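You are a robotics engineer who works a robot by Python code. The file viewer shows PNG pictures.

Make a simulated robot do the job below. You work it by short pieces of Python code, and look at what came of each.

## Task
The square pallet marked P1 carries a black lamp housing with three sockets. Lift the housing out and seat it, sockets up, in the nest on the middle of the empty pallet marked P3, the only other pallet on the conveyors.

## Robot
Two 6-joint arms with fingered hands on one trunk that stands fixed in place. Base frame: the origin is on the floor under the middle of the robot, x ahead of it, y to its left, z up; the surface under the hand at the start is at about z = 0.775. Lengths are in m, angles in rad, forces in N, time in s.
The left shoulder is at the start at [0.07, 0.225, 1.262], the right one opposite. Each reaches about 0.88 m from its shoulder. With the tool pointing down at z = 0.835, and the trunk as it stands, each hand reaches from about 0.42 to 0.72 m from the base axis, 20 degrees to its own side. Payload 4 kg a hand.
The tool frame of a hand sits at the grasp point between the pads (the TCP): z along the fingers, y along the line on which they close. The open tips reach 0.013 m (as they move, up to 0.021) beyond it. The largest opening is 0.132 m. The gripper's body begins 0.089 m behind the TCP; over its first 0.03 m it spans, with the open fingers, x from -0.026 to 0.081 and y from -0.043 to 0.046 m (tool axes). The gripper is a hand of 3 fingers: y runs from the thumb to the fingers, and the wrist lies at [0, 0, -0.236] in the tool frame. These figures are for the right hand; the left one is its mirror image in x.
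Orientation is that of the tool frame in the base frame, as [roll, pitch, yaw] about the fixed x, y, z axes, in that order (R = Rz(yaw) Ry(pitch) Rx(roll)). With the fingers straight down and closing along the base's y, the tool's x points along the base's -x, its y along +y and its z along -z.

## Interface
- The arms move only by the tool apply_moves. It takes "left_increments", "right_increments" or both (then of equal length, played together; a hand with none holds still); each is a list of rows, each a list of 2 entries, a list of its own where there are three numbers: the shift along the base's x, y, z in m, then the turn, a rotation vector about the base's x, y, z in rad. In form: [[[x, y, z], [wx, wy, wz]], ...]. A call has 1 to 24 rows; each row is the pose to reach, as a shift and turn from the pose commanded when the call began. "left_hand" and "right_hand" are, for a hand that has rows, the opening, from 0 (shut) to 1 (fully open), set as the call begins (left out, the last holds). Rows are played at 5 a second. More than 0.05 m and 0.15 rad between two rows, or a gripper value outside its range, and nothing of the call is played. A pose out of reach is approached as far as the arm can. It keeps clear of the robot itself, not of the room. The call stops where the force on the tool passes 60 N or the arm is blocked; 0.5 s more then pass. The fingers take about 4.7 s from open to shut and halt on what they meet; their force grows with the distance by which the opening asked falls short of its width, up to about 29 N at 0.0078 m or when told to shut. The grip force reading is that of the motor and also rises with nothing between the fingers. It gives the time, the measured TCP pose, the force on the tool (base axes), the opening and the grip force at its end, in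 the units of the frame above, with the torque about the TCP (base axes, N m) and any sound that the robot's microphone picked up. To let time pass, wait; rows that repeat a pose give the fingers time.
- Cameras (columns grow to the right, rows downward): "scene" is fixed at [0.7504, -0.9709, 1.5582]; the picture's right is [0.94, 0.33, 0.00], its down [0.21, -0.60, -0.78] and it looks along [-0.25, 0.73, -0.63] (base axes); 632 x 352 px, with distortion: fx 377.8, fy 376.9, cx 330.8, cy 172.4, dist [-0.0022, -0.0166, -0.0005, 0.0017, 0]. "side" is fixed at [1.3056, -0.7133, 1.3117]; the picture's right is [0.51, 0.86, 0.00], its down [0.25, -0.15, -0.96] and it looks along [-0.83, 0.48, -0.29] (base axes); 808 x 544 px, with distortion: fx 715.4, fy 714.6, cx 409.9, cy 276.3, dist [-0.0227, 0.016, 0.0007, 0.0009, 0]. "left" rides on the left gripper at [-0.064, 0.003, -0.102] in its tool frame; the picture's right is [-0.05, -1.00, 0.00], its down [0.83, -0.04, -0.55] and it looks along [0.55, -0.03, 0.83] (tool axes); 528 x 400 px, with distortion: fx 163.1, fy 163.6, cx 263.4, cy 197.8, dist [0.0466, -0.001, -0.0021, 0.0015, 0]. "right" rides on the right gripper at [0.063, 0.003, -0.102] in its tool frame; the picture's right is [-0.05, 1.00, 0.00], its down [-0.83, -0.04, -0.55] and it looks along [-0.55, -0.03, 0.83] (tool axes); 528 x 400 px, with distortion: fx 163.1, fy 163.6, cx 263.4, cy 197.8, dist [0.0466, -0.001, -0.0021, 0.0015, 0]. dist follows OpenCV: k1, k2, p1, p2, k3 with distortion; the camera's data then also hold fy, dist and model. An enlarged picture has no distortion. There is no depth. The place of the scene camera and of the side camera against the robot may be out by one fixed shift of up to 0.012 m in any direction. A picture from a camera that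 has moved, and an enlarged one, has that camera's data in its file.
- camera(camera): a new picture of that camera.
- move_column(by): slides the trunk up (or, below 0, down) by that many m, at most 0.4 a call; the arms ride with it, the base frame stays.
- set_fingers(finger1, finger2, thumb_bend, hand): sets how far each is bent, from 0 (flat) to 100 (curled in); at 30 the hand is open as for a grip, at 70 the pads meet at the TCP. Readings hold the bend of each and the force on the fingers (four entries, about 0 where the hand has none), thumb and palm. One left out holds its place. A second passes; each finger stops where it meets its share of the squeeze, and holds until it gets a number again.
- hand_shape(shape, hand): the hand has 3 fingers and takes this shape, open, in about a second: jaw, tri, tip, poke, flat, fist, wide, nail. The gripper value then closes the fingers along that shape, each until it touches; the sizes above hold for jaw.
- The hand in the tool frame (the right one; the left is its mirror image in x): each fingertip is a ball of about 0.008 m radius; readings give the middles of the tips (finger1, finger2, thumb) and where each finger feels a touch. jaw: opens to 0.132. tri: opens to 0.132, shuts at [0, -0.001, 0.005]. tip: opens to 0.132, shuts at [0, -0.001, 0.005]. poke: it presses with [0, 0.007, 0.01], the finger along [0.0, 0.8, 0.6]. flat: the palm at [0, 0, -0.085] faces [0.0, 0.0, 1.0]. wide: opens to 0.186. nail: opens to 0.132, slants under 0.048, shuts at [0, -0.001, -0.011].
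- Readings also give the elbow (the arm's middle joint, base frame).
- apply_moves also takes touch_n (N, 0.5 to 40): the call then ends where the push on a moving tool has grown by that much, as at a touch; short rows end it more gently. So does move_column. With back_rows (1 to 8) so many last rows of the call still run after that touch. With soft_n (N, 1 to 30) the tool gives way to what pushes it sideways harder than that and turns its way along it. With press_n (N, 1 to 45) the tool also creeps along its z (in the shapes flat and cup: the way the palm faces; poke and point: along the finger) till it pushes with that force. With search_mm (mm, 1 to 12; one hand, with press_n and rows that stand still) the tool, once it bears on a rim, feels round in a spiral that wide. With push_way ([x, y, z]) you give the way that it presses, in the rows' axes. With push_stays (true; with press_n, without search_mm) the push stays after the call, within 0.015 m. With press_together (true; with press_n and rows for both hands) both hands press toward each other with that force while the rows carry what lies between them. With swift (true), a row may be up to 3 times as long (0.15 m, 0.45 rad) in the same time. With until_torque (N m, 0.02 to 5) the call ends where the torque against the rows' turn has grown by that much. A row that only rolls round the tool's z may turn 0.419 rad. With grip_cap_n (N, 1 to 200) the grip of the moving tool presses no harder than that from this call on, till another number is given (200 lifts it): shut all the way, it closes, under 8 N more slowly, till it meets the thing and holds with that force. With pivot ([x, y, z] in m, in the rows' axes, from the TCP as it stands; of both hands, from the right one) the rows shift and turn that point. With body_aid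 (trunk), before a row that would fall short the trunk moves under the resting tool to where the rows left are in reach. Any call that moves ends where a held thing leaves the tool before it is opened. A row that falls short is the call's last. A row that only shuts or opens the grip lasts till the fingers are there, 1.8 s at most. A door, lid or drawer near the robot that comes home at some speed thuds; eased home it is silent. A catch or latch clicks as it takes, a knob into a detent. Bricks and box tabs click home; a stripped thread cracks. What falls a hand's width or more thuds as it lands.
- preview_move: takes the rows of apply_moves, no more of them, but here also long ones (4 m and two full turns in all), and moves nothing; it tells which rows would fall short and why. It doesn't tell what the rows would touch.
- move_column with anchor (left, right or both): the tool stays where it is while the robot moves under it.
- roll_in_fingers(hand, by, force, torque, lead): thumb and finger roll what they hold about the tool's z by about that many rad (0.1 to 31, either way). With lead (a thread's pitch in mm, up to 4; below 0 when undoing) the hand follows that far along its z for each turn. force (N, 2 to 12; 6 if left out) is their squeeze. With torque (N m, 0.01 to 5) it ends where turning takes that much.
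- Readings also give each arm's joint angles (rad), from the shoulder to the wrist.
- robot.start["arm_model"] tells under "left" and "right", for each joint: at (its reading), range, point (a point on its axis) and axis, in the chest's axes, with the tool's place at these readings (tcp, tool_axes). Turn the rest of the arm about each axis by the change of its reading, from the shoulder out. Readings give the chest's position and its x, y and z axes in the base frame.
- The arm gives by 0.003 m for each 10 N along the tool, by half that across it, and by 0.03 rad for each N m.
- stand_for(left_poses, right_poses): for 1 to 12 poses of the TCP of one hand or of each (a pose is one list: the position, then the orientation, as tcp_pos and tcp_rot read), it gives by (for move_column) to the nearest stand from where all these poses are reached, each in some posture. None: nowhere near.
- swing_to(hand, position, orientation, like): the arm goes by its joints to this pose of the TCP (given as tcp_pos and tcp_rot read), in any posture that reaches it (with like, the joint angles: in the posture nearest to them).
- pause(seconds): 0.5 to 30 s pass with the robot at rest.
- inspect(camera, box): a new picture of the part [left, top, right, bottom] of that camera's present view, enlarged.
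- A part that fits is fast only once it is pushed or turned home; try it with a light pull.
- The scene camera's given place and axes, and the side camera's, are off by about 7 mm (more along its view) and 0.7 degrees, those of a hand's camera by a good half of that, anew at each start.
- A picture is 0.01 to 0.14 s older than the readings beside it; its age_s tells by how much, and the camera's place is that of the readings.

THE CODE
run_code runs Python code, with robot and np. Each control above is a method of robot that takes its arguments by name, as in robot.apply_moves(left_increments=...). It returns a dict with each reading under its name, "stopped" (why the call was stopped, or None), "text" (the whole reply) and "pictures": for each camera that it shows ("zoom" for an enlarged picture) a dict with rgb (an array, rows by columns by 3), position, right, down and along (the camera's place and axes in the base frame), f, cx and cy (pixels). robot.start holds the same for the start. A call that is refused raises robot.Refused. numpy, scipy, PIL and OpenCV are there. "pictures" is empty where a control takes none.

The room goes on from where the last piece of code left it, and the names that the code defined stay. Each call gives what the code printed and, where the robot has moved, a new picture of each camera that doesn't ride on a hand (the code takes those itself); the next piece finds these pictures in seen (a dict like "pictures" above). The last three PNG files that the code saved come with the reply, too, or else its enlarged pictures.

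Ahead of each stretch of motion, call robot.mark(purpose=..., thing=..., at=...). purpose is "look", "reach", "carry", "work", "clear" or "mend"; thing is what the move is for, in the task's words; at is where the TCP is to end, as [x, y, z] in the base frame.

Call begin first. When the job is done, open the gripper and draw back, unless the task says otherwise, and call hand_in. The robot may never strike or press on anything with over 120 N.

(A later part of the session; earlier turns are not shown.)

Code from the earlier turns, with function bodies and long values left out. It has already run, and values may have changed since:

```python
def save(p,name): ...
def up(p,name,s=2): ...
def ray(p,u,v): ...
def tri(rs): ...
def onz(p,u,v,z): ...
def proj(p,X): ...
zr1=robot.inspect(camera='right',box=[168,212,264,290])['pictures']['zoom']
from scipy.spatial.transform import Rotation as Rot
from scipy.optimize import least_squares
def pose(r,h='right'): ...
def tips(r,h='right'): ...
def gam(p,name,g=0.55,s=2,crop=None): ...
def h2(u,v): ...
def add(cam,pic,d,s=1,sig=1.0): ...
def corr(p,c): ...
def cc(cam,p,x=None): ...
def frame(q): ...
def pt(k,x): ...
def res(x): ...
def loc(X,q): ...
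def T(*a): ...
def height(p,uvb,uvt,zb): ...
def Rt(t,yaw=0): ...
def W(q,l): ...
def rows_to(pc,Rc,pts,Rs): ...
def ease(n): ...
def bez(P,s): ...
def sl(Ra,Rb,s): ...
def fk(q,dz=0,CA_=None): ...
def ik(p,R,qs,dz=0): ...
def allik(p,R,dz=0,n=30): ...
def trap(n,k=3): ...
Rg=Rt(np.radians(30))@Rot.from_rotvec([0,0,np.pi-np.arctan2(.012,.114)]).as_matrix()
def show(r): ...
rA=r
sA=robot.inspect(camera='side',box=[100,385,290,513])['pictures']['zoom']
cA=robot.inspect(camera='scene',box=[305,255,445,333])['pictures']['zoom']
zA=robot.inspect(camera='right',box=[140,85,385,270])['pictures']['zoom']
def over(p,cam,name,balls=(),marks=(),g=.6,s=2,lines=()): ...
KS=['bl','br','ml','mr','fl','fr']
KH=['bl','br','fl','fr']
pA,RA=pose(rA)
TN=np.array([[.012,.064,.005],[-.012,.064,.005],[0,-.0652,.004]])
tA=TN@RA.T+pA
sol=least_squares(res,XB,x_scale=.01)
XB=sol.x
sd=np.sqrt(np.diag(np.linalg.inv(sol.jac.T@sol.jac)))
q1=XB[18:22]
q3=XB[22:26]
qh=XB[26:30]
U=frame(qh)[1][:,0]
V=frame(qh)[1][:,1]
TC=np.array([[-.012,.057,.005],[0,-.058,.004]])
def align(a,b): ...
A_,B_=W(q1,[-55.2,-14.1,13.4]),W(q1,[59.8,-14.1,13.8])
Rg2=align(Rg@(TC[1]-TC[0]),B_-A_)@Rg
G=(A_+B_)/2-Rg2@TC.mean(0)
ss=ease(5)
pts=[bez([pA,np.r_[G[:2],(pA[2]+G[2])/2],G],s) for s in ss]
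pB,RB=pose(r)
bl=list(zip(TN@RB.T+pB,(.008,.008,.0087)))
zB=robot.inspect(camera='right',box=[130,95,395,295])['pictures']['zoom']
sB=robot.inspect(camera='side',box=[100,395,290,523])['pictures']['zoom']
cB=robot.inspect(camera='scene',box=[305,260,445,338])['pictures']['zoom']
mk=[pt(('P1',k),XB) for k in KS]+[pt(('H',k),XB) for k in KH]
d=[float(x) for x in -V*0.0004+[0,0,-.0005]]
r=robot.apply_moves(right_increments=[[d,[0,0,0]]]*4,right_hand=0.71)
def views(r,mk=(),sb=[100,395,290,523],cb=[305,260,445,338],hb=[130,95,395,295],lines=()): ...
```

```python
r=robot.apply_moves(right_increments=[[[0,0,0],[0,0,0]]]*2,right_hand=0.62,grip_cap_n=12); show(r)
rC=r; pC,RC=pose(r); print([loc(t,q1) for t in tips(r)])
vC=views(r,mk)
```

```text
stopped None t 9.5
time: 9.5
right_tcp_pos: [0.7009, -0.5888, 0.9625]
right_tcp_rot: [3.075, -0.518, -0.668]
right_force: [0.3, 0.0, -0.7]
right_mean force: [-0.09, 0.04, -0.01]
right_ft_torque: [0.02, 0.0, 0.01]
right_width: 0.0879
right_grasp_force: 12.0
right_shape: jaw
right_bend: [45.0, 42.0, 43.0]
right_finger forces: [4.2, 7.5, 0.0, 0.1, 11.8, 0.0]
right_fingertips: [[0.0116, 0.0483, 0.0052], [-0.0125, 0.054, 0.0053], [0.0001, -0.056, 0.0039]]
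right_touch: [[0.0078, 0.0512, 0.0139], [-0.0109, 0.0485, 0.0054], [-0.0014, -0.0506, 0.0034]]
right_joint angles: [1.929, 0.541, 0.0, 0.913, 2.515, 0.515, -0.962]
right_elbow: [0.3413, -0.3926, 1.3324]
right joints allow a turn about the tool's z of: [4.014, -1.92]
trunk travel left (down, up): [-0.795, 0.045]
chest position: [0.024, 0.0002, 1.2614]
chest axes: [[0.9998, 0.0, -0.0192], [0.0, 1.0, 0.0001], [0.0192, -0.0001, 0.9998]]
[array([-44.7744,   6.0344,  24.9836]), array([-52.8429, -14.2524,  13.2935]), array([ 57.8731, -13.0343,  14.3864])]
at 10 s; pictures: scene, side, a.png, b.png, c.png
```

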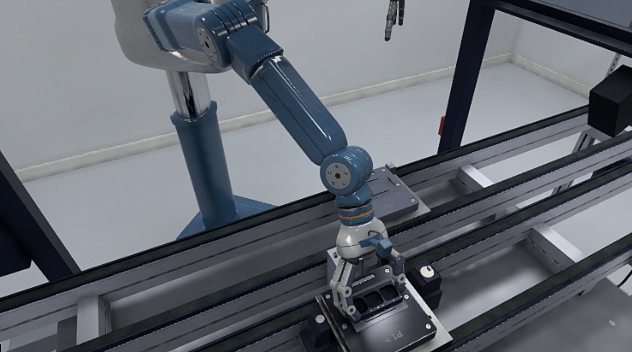

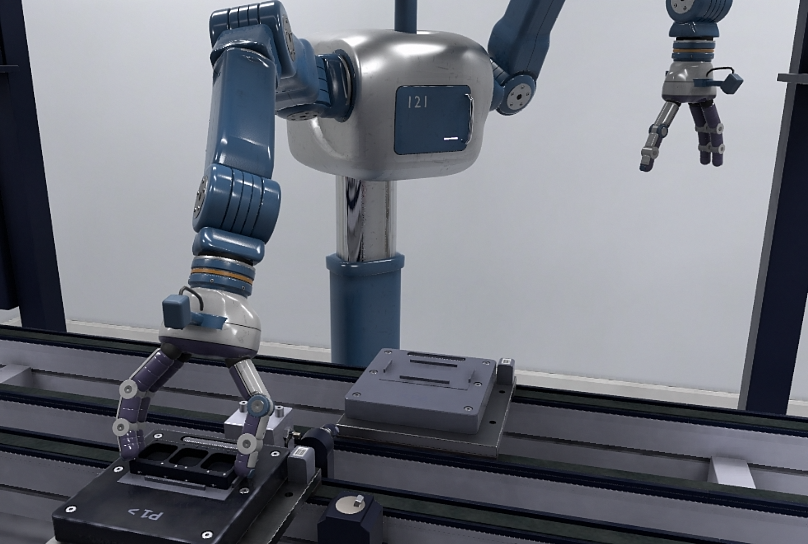

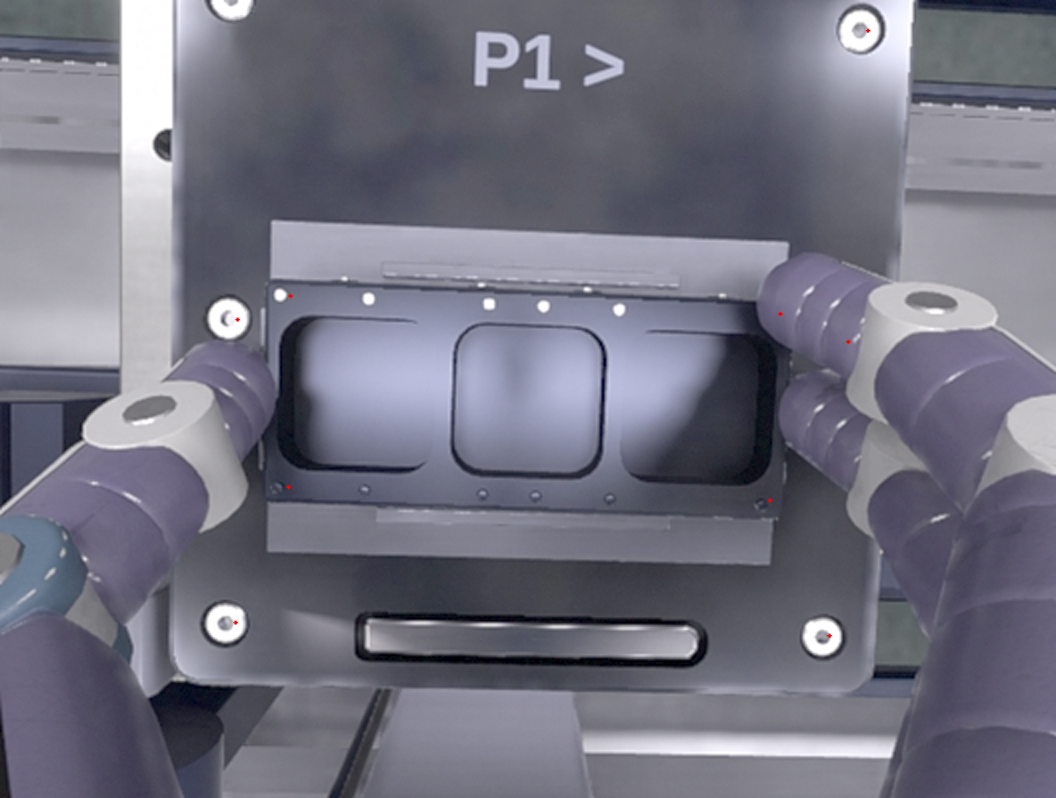

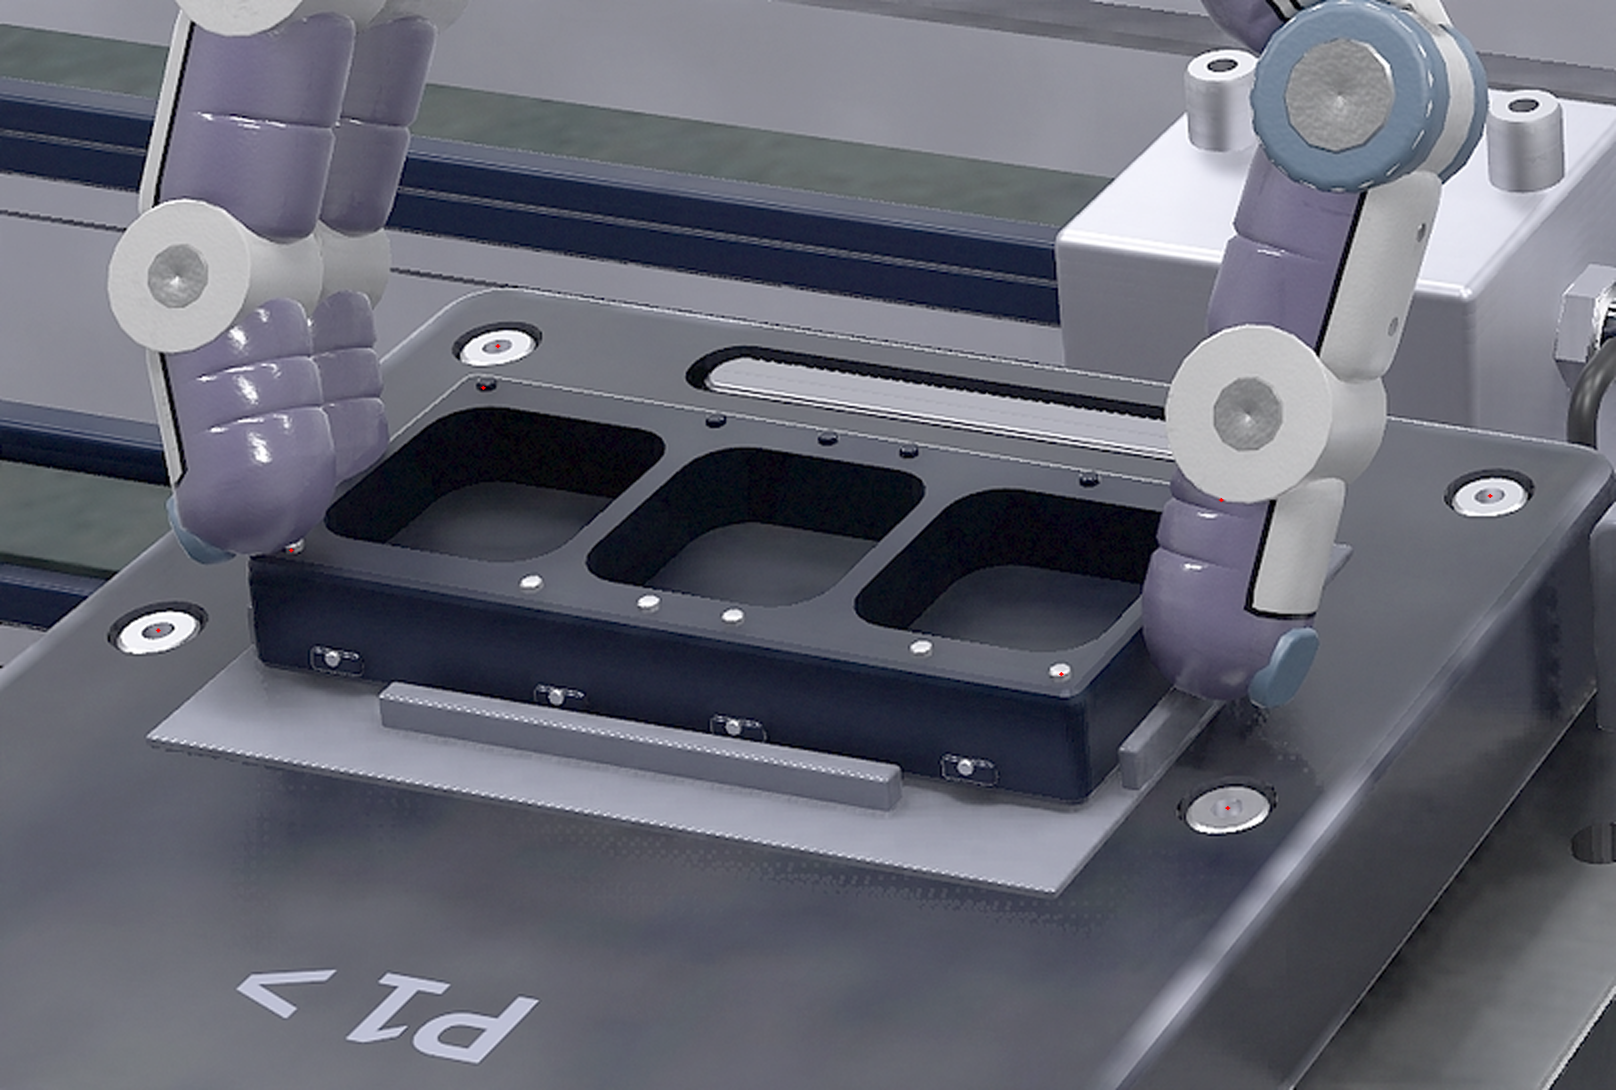

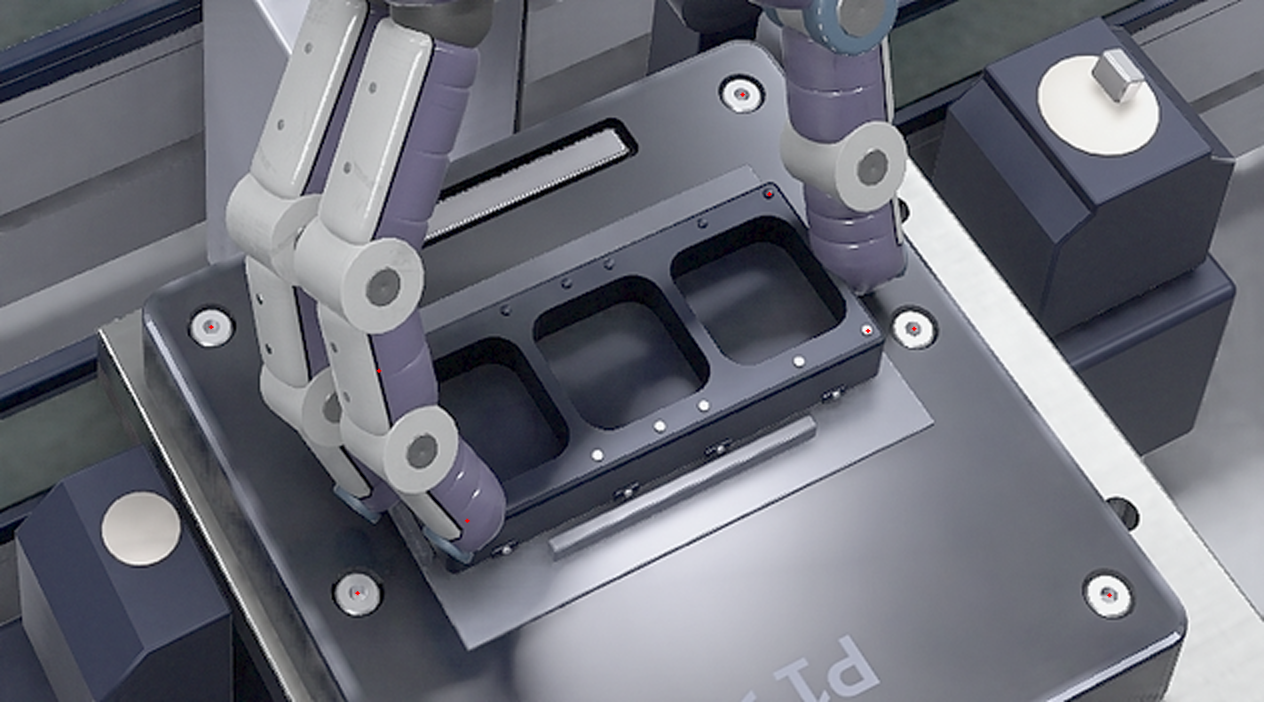

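```python
D=W(q3,[2,-14.2,0])-W(q1,[2,-14.1,0]); G3=pC+D
robot.mark(purpose='carry',thing='black lamp housing',at=[float(x) for x in G3])
r=robot.apply_moves(right_increments=[[[0,0,z],[0,0,0]] for z in (.004,.011,.020,.028)]); show(r)
rD=r; pD,RD=pose(r)
mk2=[pt(('H',k),XB)+[0,0,.028] for k in KH]
vD=views(r,mk2,sb=[100,380,290,508],cb=[305,255,445,333])
```

```text
stopped stopped in row 4 (right hand): the held thing left the tool; the commanded pose is now the measured one t 10.8
time: 10.8
right_tcp_pos: [0.7014, -0.5881, 0.9877]
right_tcp_rot: [3.073, -0.519, -0.668]
right_force: [-0.5, -0.4, 0.3]
right_ft_torque: [0.01, 0.03, 0.03]
right_width: 0.0779
right_grasp_force: 0.1
right_shape: jaw
right_bend: [46.0, 46.0, 47.0]
right_finger forces: [0.0, 0.1, 0.1, 0.0, 0.0, 0.0]
right_fingertips: [[0.0119, 0.0482, 0.0047], [-0.0117, 0.0473, 0.0048], [0.0005, -0.0492, 0.0037]]
right_joint angles: [1.997, 0.548, 0.0, 0.942, 2.484, 0.552, -0.955]
right_elbow: [0.3322, -0.3895, 1.3481]
right joints allow a turn about the tool's z of: [4.014, -1.92]
trunk travel left (down, up): [-0.795, 0.045]
chest position: [0.024, 0.0002, 1.2614]
chest axes: [[0.9998, 0.0, -0.0192], [0.0, 1.0, 0.0], [0.0192, 0.0, 0.9998]]
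stopped in row 4 (right hand): the held thing left the tool; the commanded pose is now the measured one
at 11 s; pictures: scene, side, a.png, b.png, c.png
```

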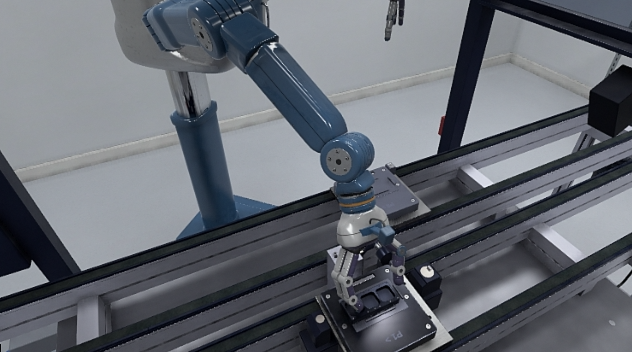

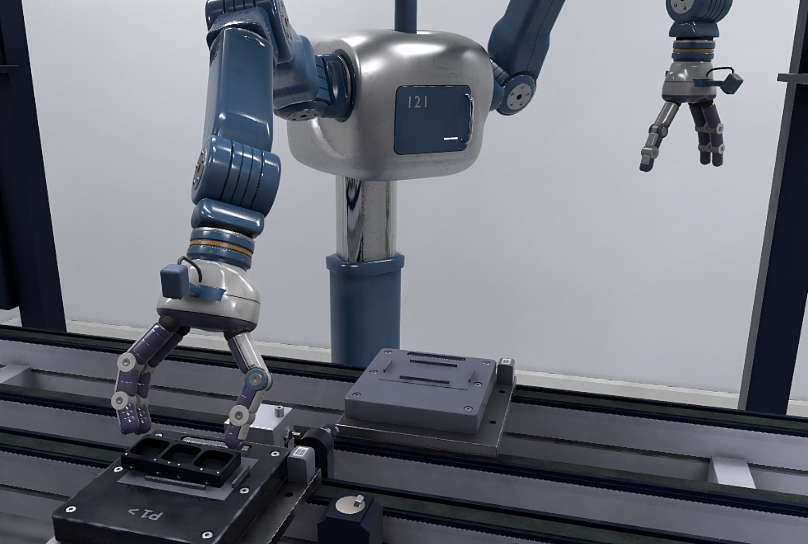

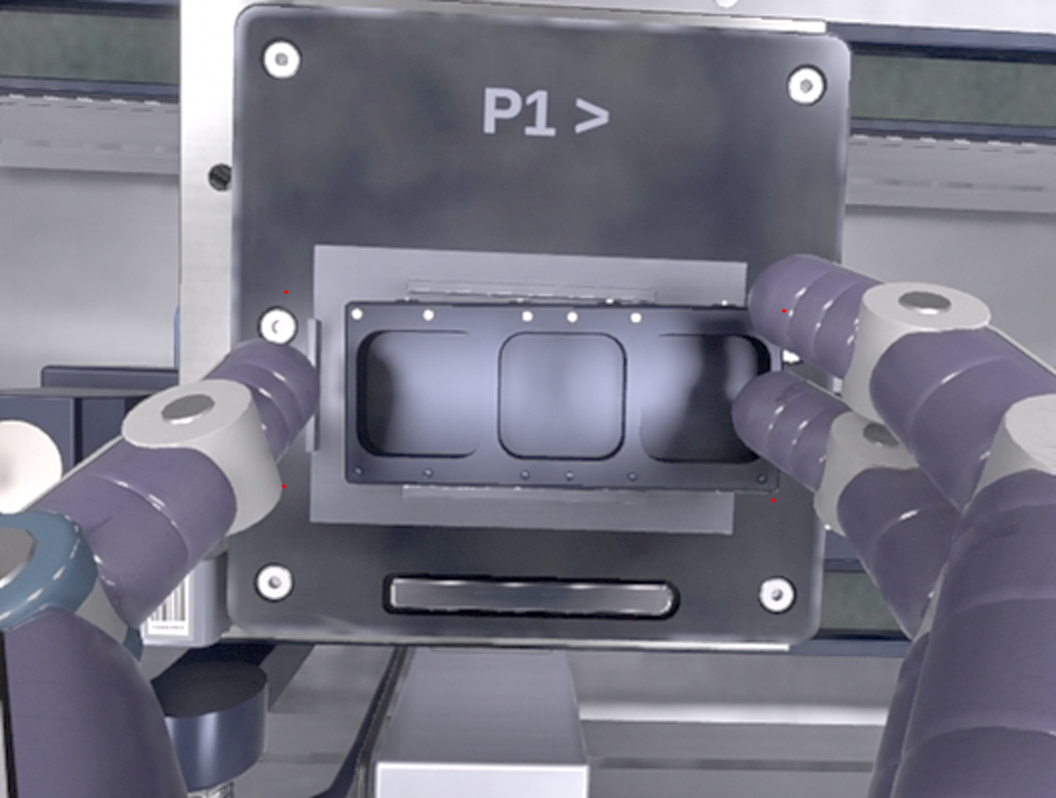

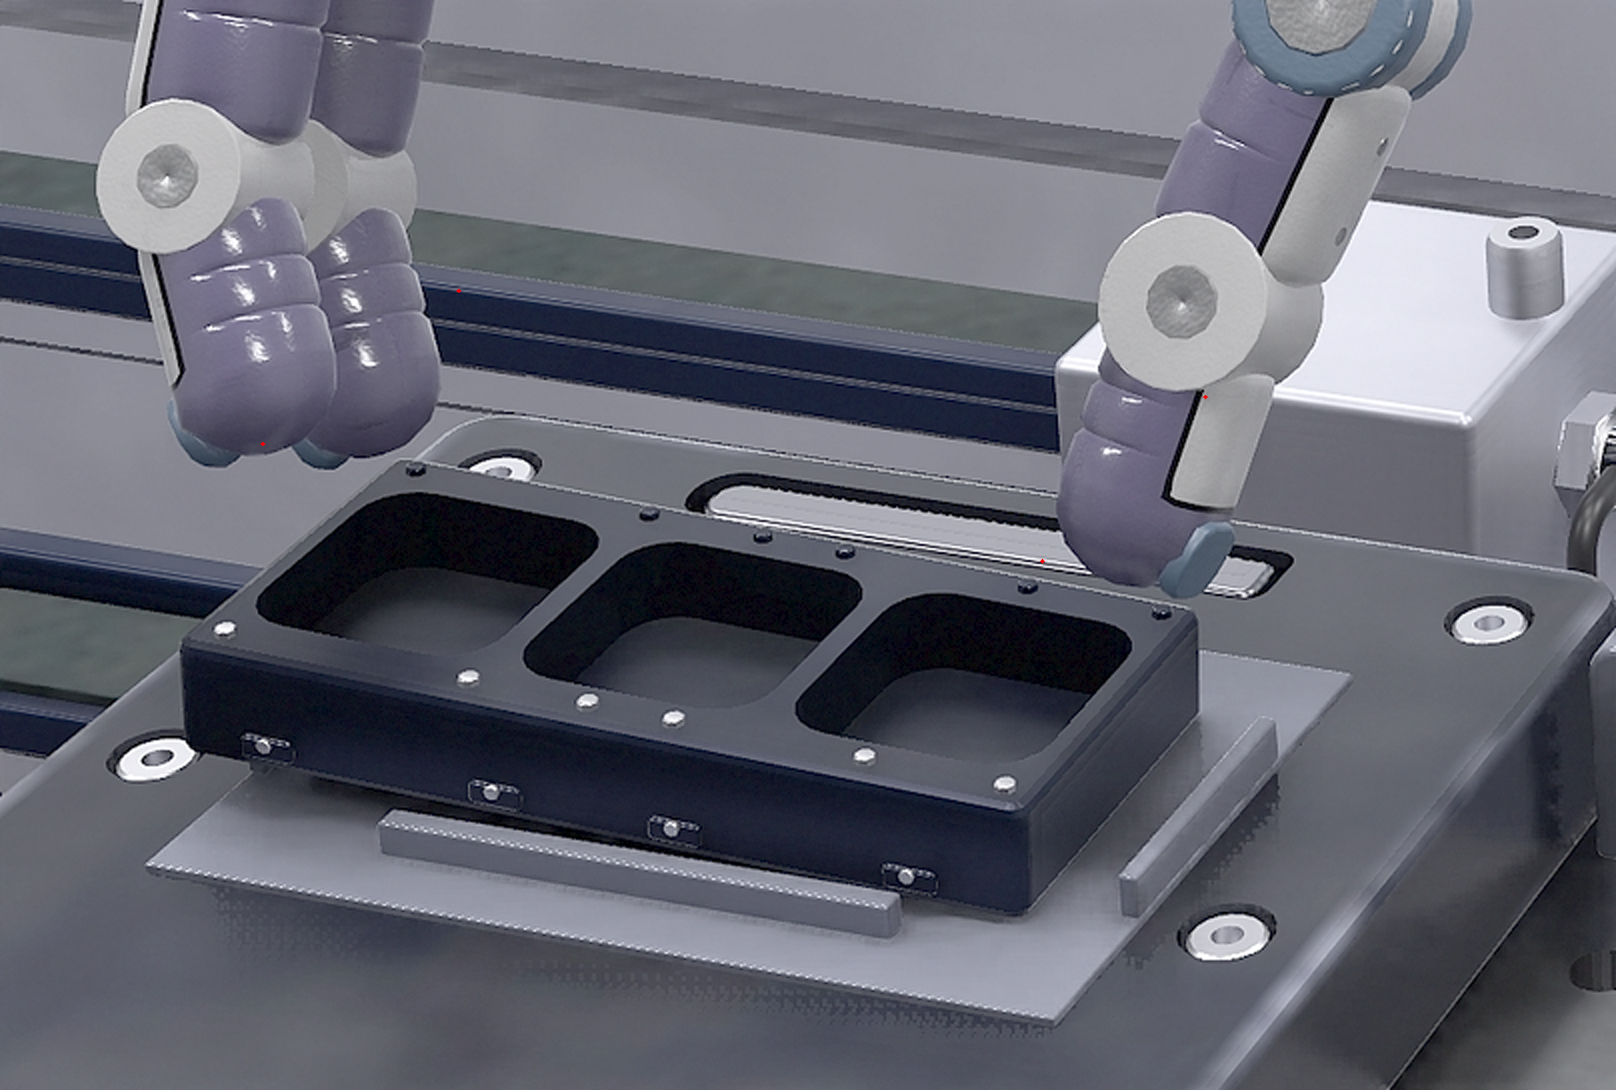

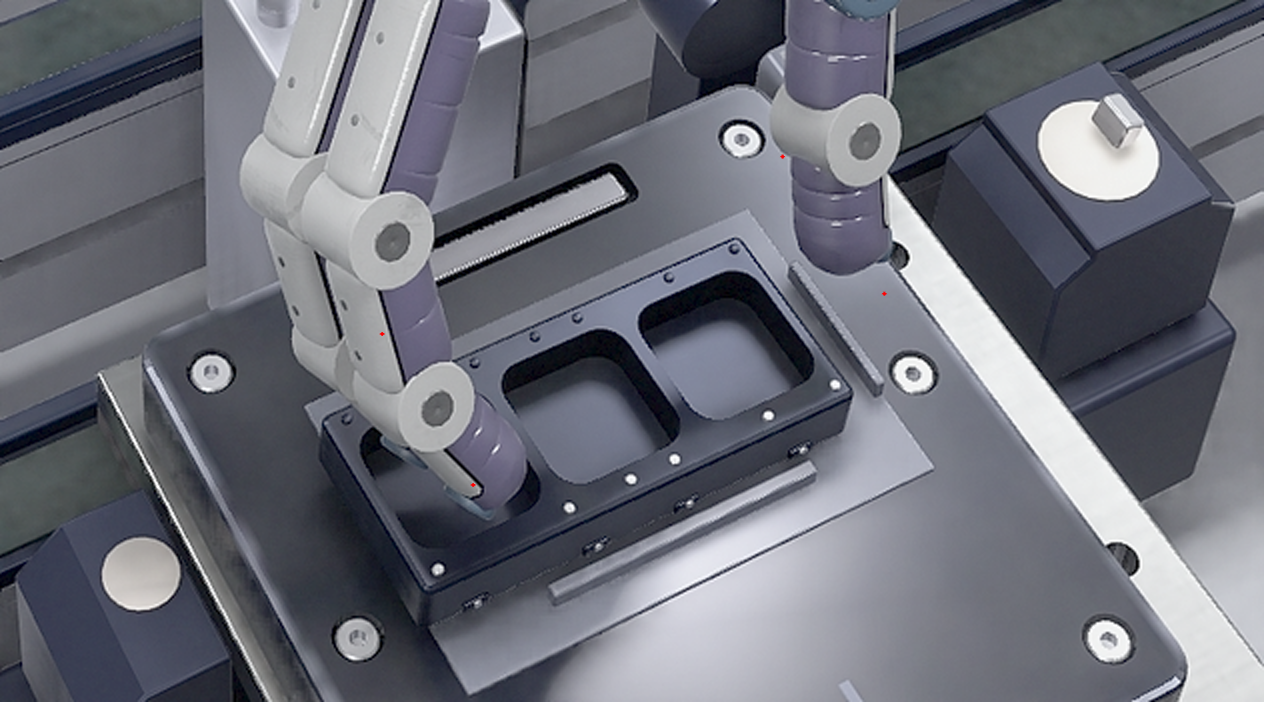

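```python
PIN={k:np.array([{'l':-1,'r':1}[k[1]]*XB[32],{'b':-1,'f':1}[k[0]]*XB[33],0]) for k in KH}
def fitH(obs,q):
    o,F=frame(q)
    def f(x):
        Rl=Rot.from_rotvec(x[3:]).as_matrix()
        return np.concatenate([proj(c,o+F@(x[:3]+Rl@PIN[k]))-h2(*uv) for c,d in obs for k,uv in d.items()])
    s=least_squares(f,np.array([0,-.014,.016,0,0,0]),x_scale=.01); print('housing pins centre',s.x[:3]*1000,'rot deg',np.degrees(s.x[3:]),'rms',np.sqrt(np.mean(s.fun**2)))
    Rl=Rot.from_rotvec(s.x[3:]).as_matrix()
    return lambda l: s.x[:3]*1000+Rl@(np.array(l)+[-0.55,-0.15,-0.85])   # from top-face centre, mm
H=fitH([(cc('side',vD[1]),dict(fl=(225,628),fr=(1006,783),bl=(416,468),br=(1161,612))),(cc('scene',vD[2]),dict(fl=(437,569),fr=(835,384),bl=(346,418),br=(734,248)))],q1)
for l in ([49.15,0,0],[-49.15,0,0],[57.85,0,-3.8],[-57.15,0,-4],[49.15,0,-13.5]): print(l,H(l))
print([loc(t,q1) for t in tips(rD)])
H0=fitH([(cc('side',vC[1]),dict(fr=(1060,670),bl=(486,384))),(cc('scene',vC[2]),dict(fr=(866,329),br=(768,191)))],q1)
```

```text
housing pins centre [ -4.718  -14.2597  18.1539] rot deg [ 0.3272  3.1725 -1.2085] rms 0.25430846780152894
[49.15, 0, 0] [ 43.7466 -15.4211  14.6121]
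[-49.15, 0, 0] [-54.3809 -13.3644  20.0578]
[57.85, 0, -3.8] [ 52.2212 -15.5792  10.336 ]
[-57.15, 0, -4] [-62.588  -13.1719  16.5071]
[49.15, 0, -13.5] [ 43.0003 -15.3362   1.133 ]
[array([-43.8003,   5.8449,  50.8549]), array([-45.2509, -14.5352,  39.0089]), array([ 51.99  , -12.3185,  40.2701])]
housing pins centre [  2.4237 -14.43    15.6687] rot deg [-0.6327 -0.382   0.2093] rms 0.04398062976347968
at 11 s; pictures: none, as the robot has not moved
```

```python
def truepose(r,z,d,pal='P1'):
    # tool pose from the hand camera's view of the screws, with the reading as prior
    p,R=pose(r); c=cc('right',z)
    def mv(x):
        Q=Rot.from_rotvec(x[3:]).as_matrix(); e=dict(c); e['position']=p+x[:3]+Q@(c['position']-p)
        for k in ('right','down','along'): e[k]=Q@c[k]
        return e
    s=least_squares(lambda x: np.concatenate([(proj(mv(x),pt((pal,k),XB))-h2(*uv))/.4 for k,uv in d.items()]+[x/np.array([.0007]*3+[.004]*3)]),np.zeros(6),x_scale=.001)
    print('pose corr',s.x,s.cost); return p+s.x[:3],Rot.from_rotvec(s.x[3:]).as_matrix()@R, mv(s.x)
pT,RT,_=truepose(rD,vD[0],dict(fr=(282,59),fl=(806,85),mr=(277,326),br=(274,582),bl=(777,594)))
print([loc(t,q1) for t in np.array(rD['right_fingertips'])@RT.T+pT], loc(T((cc('side',vD[1]),(1139,505)),(cc('scene',vD[2]),(842,230)))[0],q1))
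TC2=np.array([[-.012,.052,.005],[0,-.062,.004]])
Rm=align(Rg@(TC2[1]-TC2[0]),W(q1,[41,-15.3,10.8])-W(q1,[-73.5,-13.5,17.4]))@Rg
TH=np.array([0,-.0652,.004])
def tcp_for(l): return W(q1,l)-Rm@TH
way=[[66,-14.5,39.5],[62.5,-15,38.5],[59,-15.5,36.5],[56.5,-15.6,33],[55.5,-15.6,28],[55.3,-15.6,22.5],[55.2,-15.6,17.5],[55,-15.6,15.0]]
Rs=[sl(RT,Rm,min(1,(i+1)/6)) for i in range(len(way))]
pts=[W(q1,l)-R@TH for l,R in zip(way,Rs)]
for p,R in zip(pts,Rs): print([loc(t,q1).round(1) for t in TN@R.T+p])
rows=rows_to(pT,RT,pts,Rs)
print(robot.preview_move(right_increments=rows+rows_to(pT,RT,[tcp_for([40.5,-15.6,14.8]),tcp_for([42,-15.6,10.7])],[Rm]*2))['text'])
```

```text
pose corr [-0.0004 -0.0007  0.0004 -0.0039 -0.0016  0.0004] 2.4035277855738606
[array([-44.5585,   6.0159,  51.4238]), array([-46.0374, -14.3179,  39.502 ]), array([ 51.2064, -12.1489,  40.6141])] [ 50.1494 -13.0014  41.1184]
[array([-61.1,   7.2,  53.7]), array([-63.7, -13.5,  41.8]), array([ 66. , -14.5,  39.5])]
[array([-64.4,   7.2,  53.9]), array([-67.2, -13.5,  42. ]), array([ 62.5, -15. ,  38.5])]
[array([-67.7,   7.1,  53.1]), array([-70.7, -13.5,  41.2]), array([ 59. , -15.5,  36.5])]
[array([-69.9,   7.5,  50.8]), array([-73.1, -13.2,  38.9]), array([ 56.5, -15.6,  33. ])]
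[array([-70.7,   7.9,  46.9]), array([-74. , -12.7,  35.2]), array([ 55.5, -15.6,  28. ])]
[array([-70.6,   8.4,  42.6]), array([-74.1, -12.3,  30.9]), array([ 55.3, -15.6,  22.5])]
[array([-70.7,   8.4,  37.6]), array([-74.2, -12.3,  25.9]), array([ 55.2, -15.6,  17.5])]
[array([-70.9,   8.4,  35.1]), array([-74.4, -12.3,  23.4]), array([ 55. , -15.6,  15. ])]
every row is in reach
right fingertips at the last pose, as now bent (base frame): [[0.663, -0.65, 0.971], [0.647, -0.637, 0.959], [0.715, -0.569, 0.955]]
at 11 s; pictures: scene, side
```

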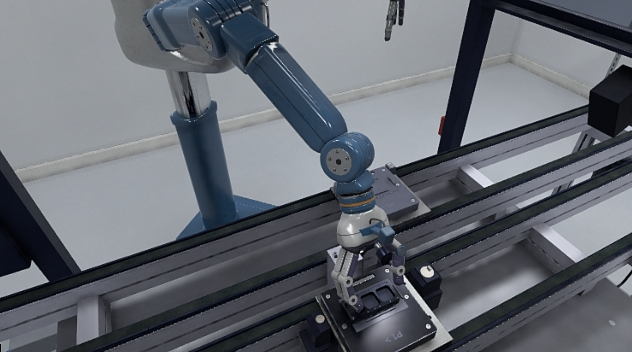

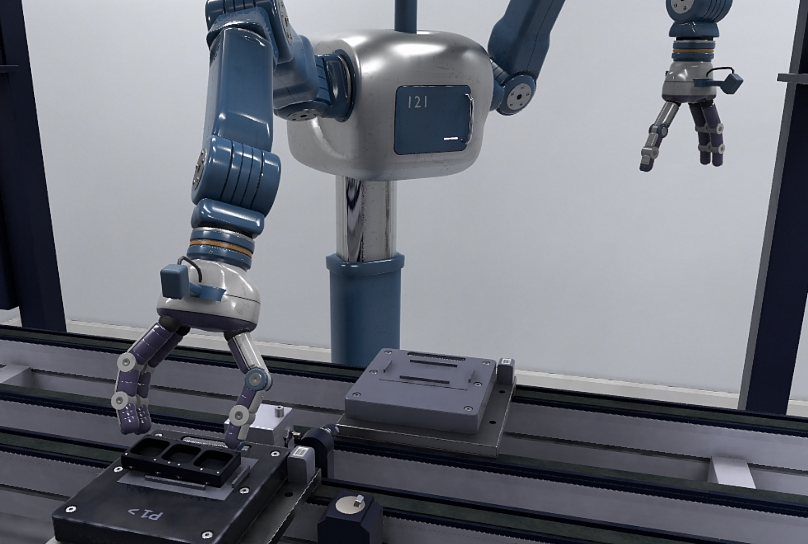

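```python
cl=loc(T((cc('scene',cA),(141,573)),(cc('right',zr1),(298,88)))[0],q1); print('clamp top',cl)
assert cl[2]<2
robot.mark(purpose='mend',thing='black lamp housing',at=[float(x) for x in tcp_for([42,-15.6,10.7])])
pts=[p+U*0.0008 for p in pts]
r=robot.apply_moves(right_increments=rows_to(pT,RT,pts,Rs),right_hand=0.86,grip_cap_n=12); show(r)
rE=r; pE,RE=pose(r); print([loc(t,q1) for t in tips(r)])
vE=views(r,list(TN@RE.T+pE),sb=[90,395,280,523])
```

```text
clamp top [-89.609  -44.5679 -26.7376]
stopped None t 12.7
time: 12.7
right_tcp_pos: [0.6925, -0.596, 0.9692]
right_tcp_rot: [3.01, -0.506, -0.618]
right_force: [0.6, 0.2, 0.6]
right_ft_torque: [-0.01, 0.02, -0.01]
right_width: 0.1107
right_grasp_force: 0.0
right_shape: jaw
right_bend: [36.0, 36.0, 37.0]
right_finger forces: [0.1, 0.0, 0.0, 0.1, 0.0, 0.1]
right_fingertips: [[0.0119, 0.0643, 0.0046], [-0.0119, 0.0637, 0.0056], [0.0003, -0.0663, 0.0043]]
right_joint angles: [1.948, 0.545, 0.0, 0.922, 2.454, 0.552, -0.96]
right_elbow: [0.3404, -0.3947, 1.3386]
right joints allow a turn about the tool's z of: [4.014, -1.92]
trunk travel left (down, up): [-0.795, 0.045]
chest position: [0.024, 0.0002, 1.2614]
chest axes: [[0.9998, 0.0, -0.0192], [0.0, 1.0, 0.0001], [0.0192, -0.0001, 0.9998]]
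[array([-70.9266,   7.5818,  36.814 ]), array([-73.7972, -12.5185,  24.3426]), array([ 56.5059, -15.6082,  16.4628])]
at 13 s; pictures: scene, side, a.png, b.png, c.png
```

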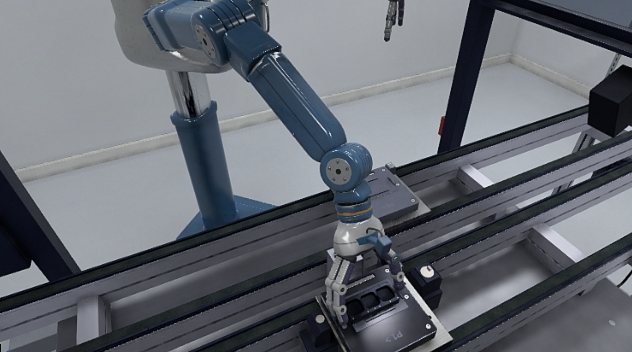

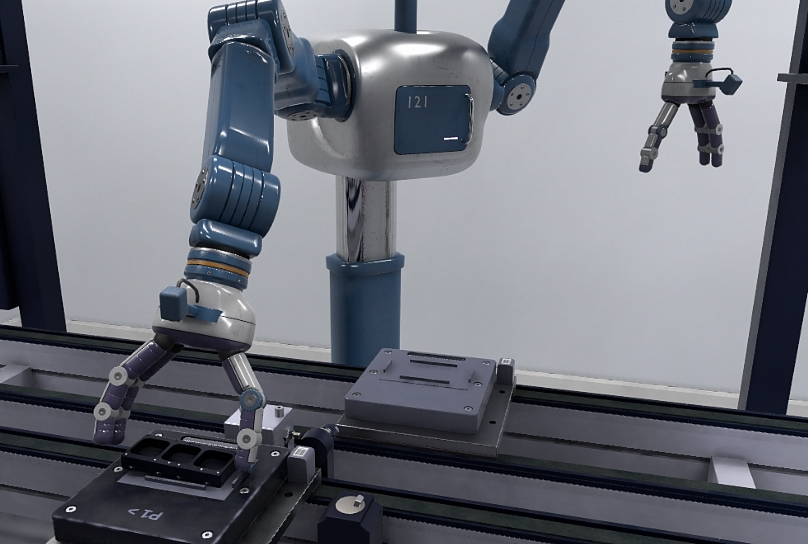

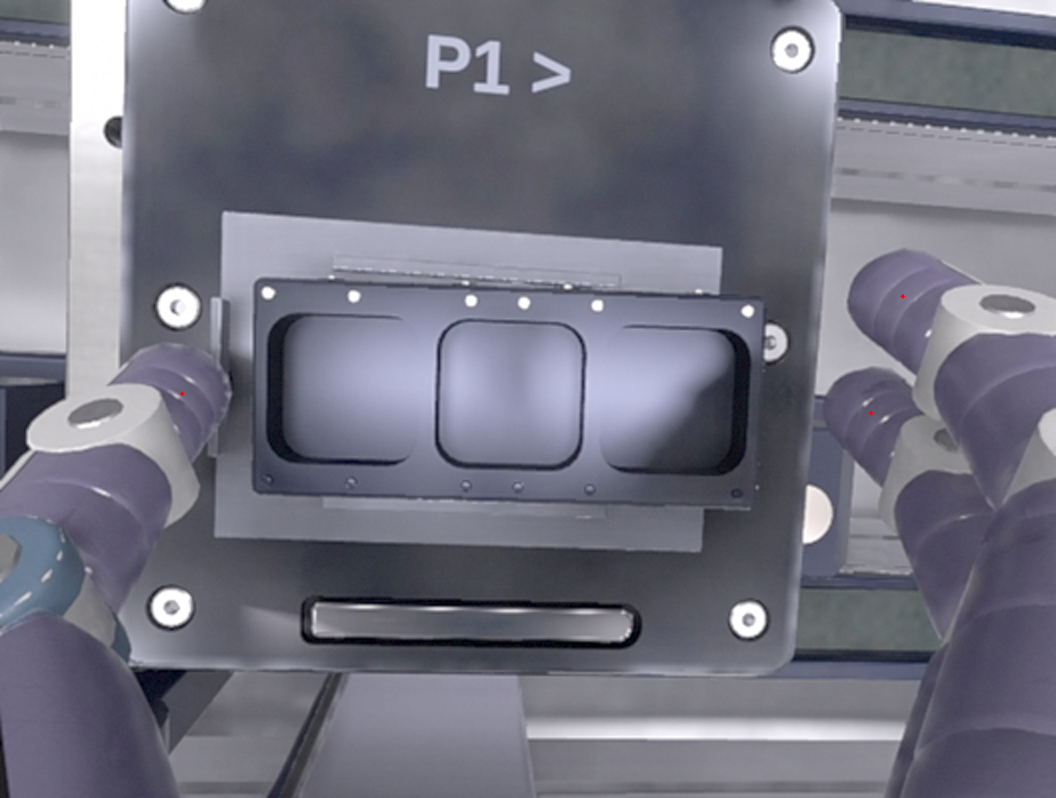

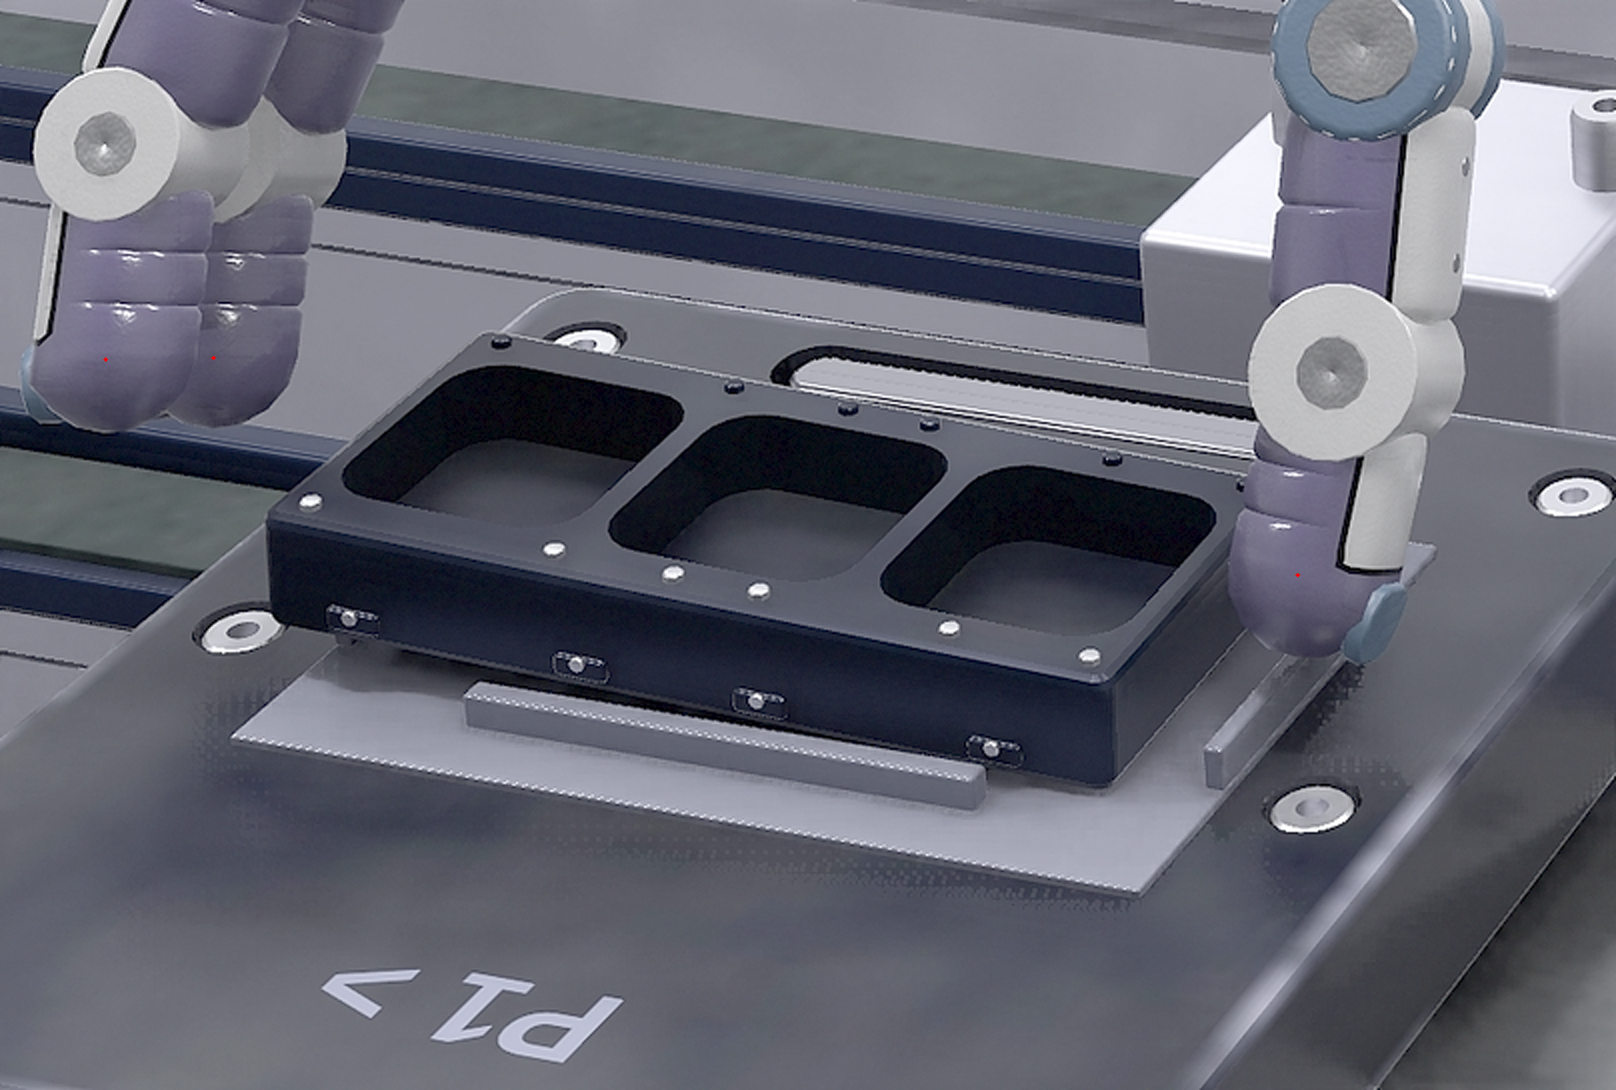

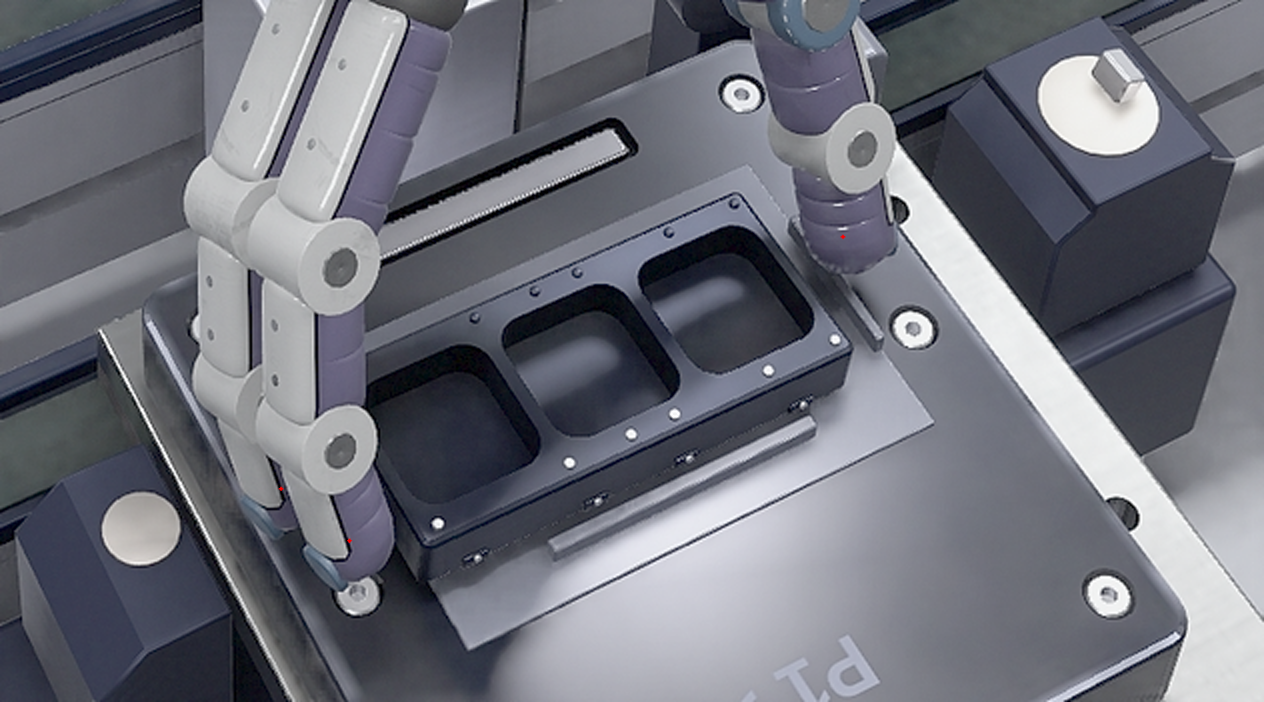

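```python
th=loc(T((cc('side',vE[1]),(1310,575)),(cc('scene',vE[2]),(844,231)))[0],q1)
pT,RT,_=truepose(rE,vE[0],dict(fl=(791,50),mr=(177,306),br=(171,607),bl=(749,620)))
th2=loc(RT@TH+pT,q1); print(th,th2); th=(th+th2)/2
F1=frame(q1)[1]
way=[[54,-15.4,15.0],[50,-15.3,14.8],[45.5,-15.2,14.6],[40.5,-15.1,14.2],[41.8,-15.1,12.8],[42,-15.1,10.7]]
rows=[[[float(x) for x in F1@(np.array(l)-th)/1000],[0,0,0]] for l in way]
r=robot.apply_moves(right_increments=rows,touch_n=5); show(r)
rF=r; pF,RF=pose(r); print([loc(t,q1) for t in tips(r)])
vF=views(r,list(TN@RF.T+pF),sb=[80,395,270,523])
```

```text
pose corr [-0.0005  0.0009  0.0003 -0.0027 -0.0028  0.0017] 2.886626038306201
[ 56.4627 -16.8772  16.3345] [ 55.6505 -16.9279  16.984 ]
stopped stopped in row 6 (right hand): the force on the tool changed by as much as was asked; the commanded pose now lies on the row's line, as far along as the tool got t 14.7
time: 14.7
right_tcp_pos: [0.6868, -0.6036, 0.9665]
right_tcp_rot: [3.021, -0.508, -0.623]
right_force: [5.5, 4.5, 0.4]
right_ft_torque: [0.13, -0.17, -0.09]
right_width: 0.1132
right_grasp_force: 0.0
right_shape: jaw
right_bend: [36.0, 36.0, 35.0]
right_finger forces: [0.0, 0.0, 0.0, 0.1, 8.2, 0.0]
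right_fingertips: [[0.0119, 0.0643, 0.0046], [-0.0119, 0.0637, 0.0056], [0.0, -0.069, 0.003]]
right_touch: [-, -, [-0.0045, -0.0755, 0.0102]]
right_joint angles: [1.957, 0.572, 0.0, 0.941, 2.442, 0.527, -0.967]
right_elbow: [0.3316, -0.4004, 1.3342]
right joints allow a turn about the tool's z of: [4.014, -1.92]
trunk travel left (down, up): [-0.795, 0.045]
chest position: [0.0244, -0.0006, 1.2623]
chest axes: [[0.9998, 0.0, -0.0197], [0.0, 1.0, -0.0009], [0.0197, 0.0009, 0.9998]]
stopped in row 6 (right hand): the force on the tool changed by as much as was asked; the commanded pose now lies on the row's line, as far along as the tool got
[array([-80.4152,   8.9173,  33.5124]), array([-83.17  , -11.1768,  21.005 ]), array([ 49.8874, -15.4816,  15.1007])]
at 15 s; pictures: scene, side, a.png, b.png, c.png
```

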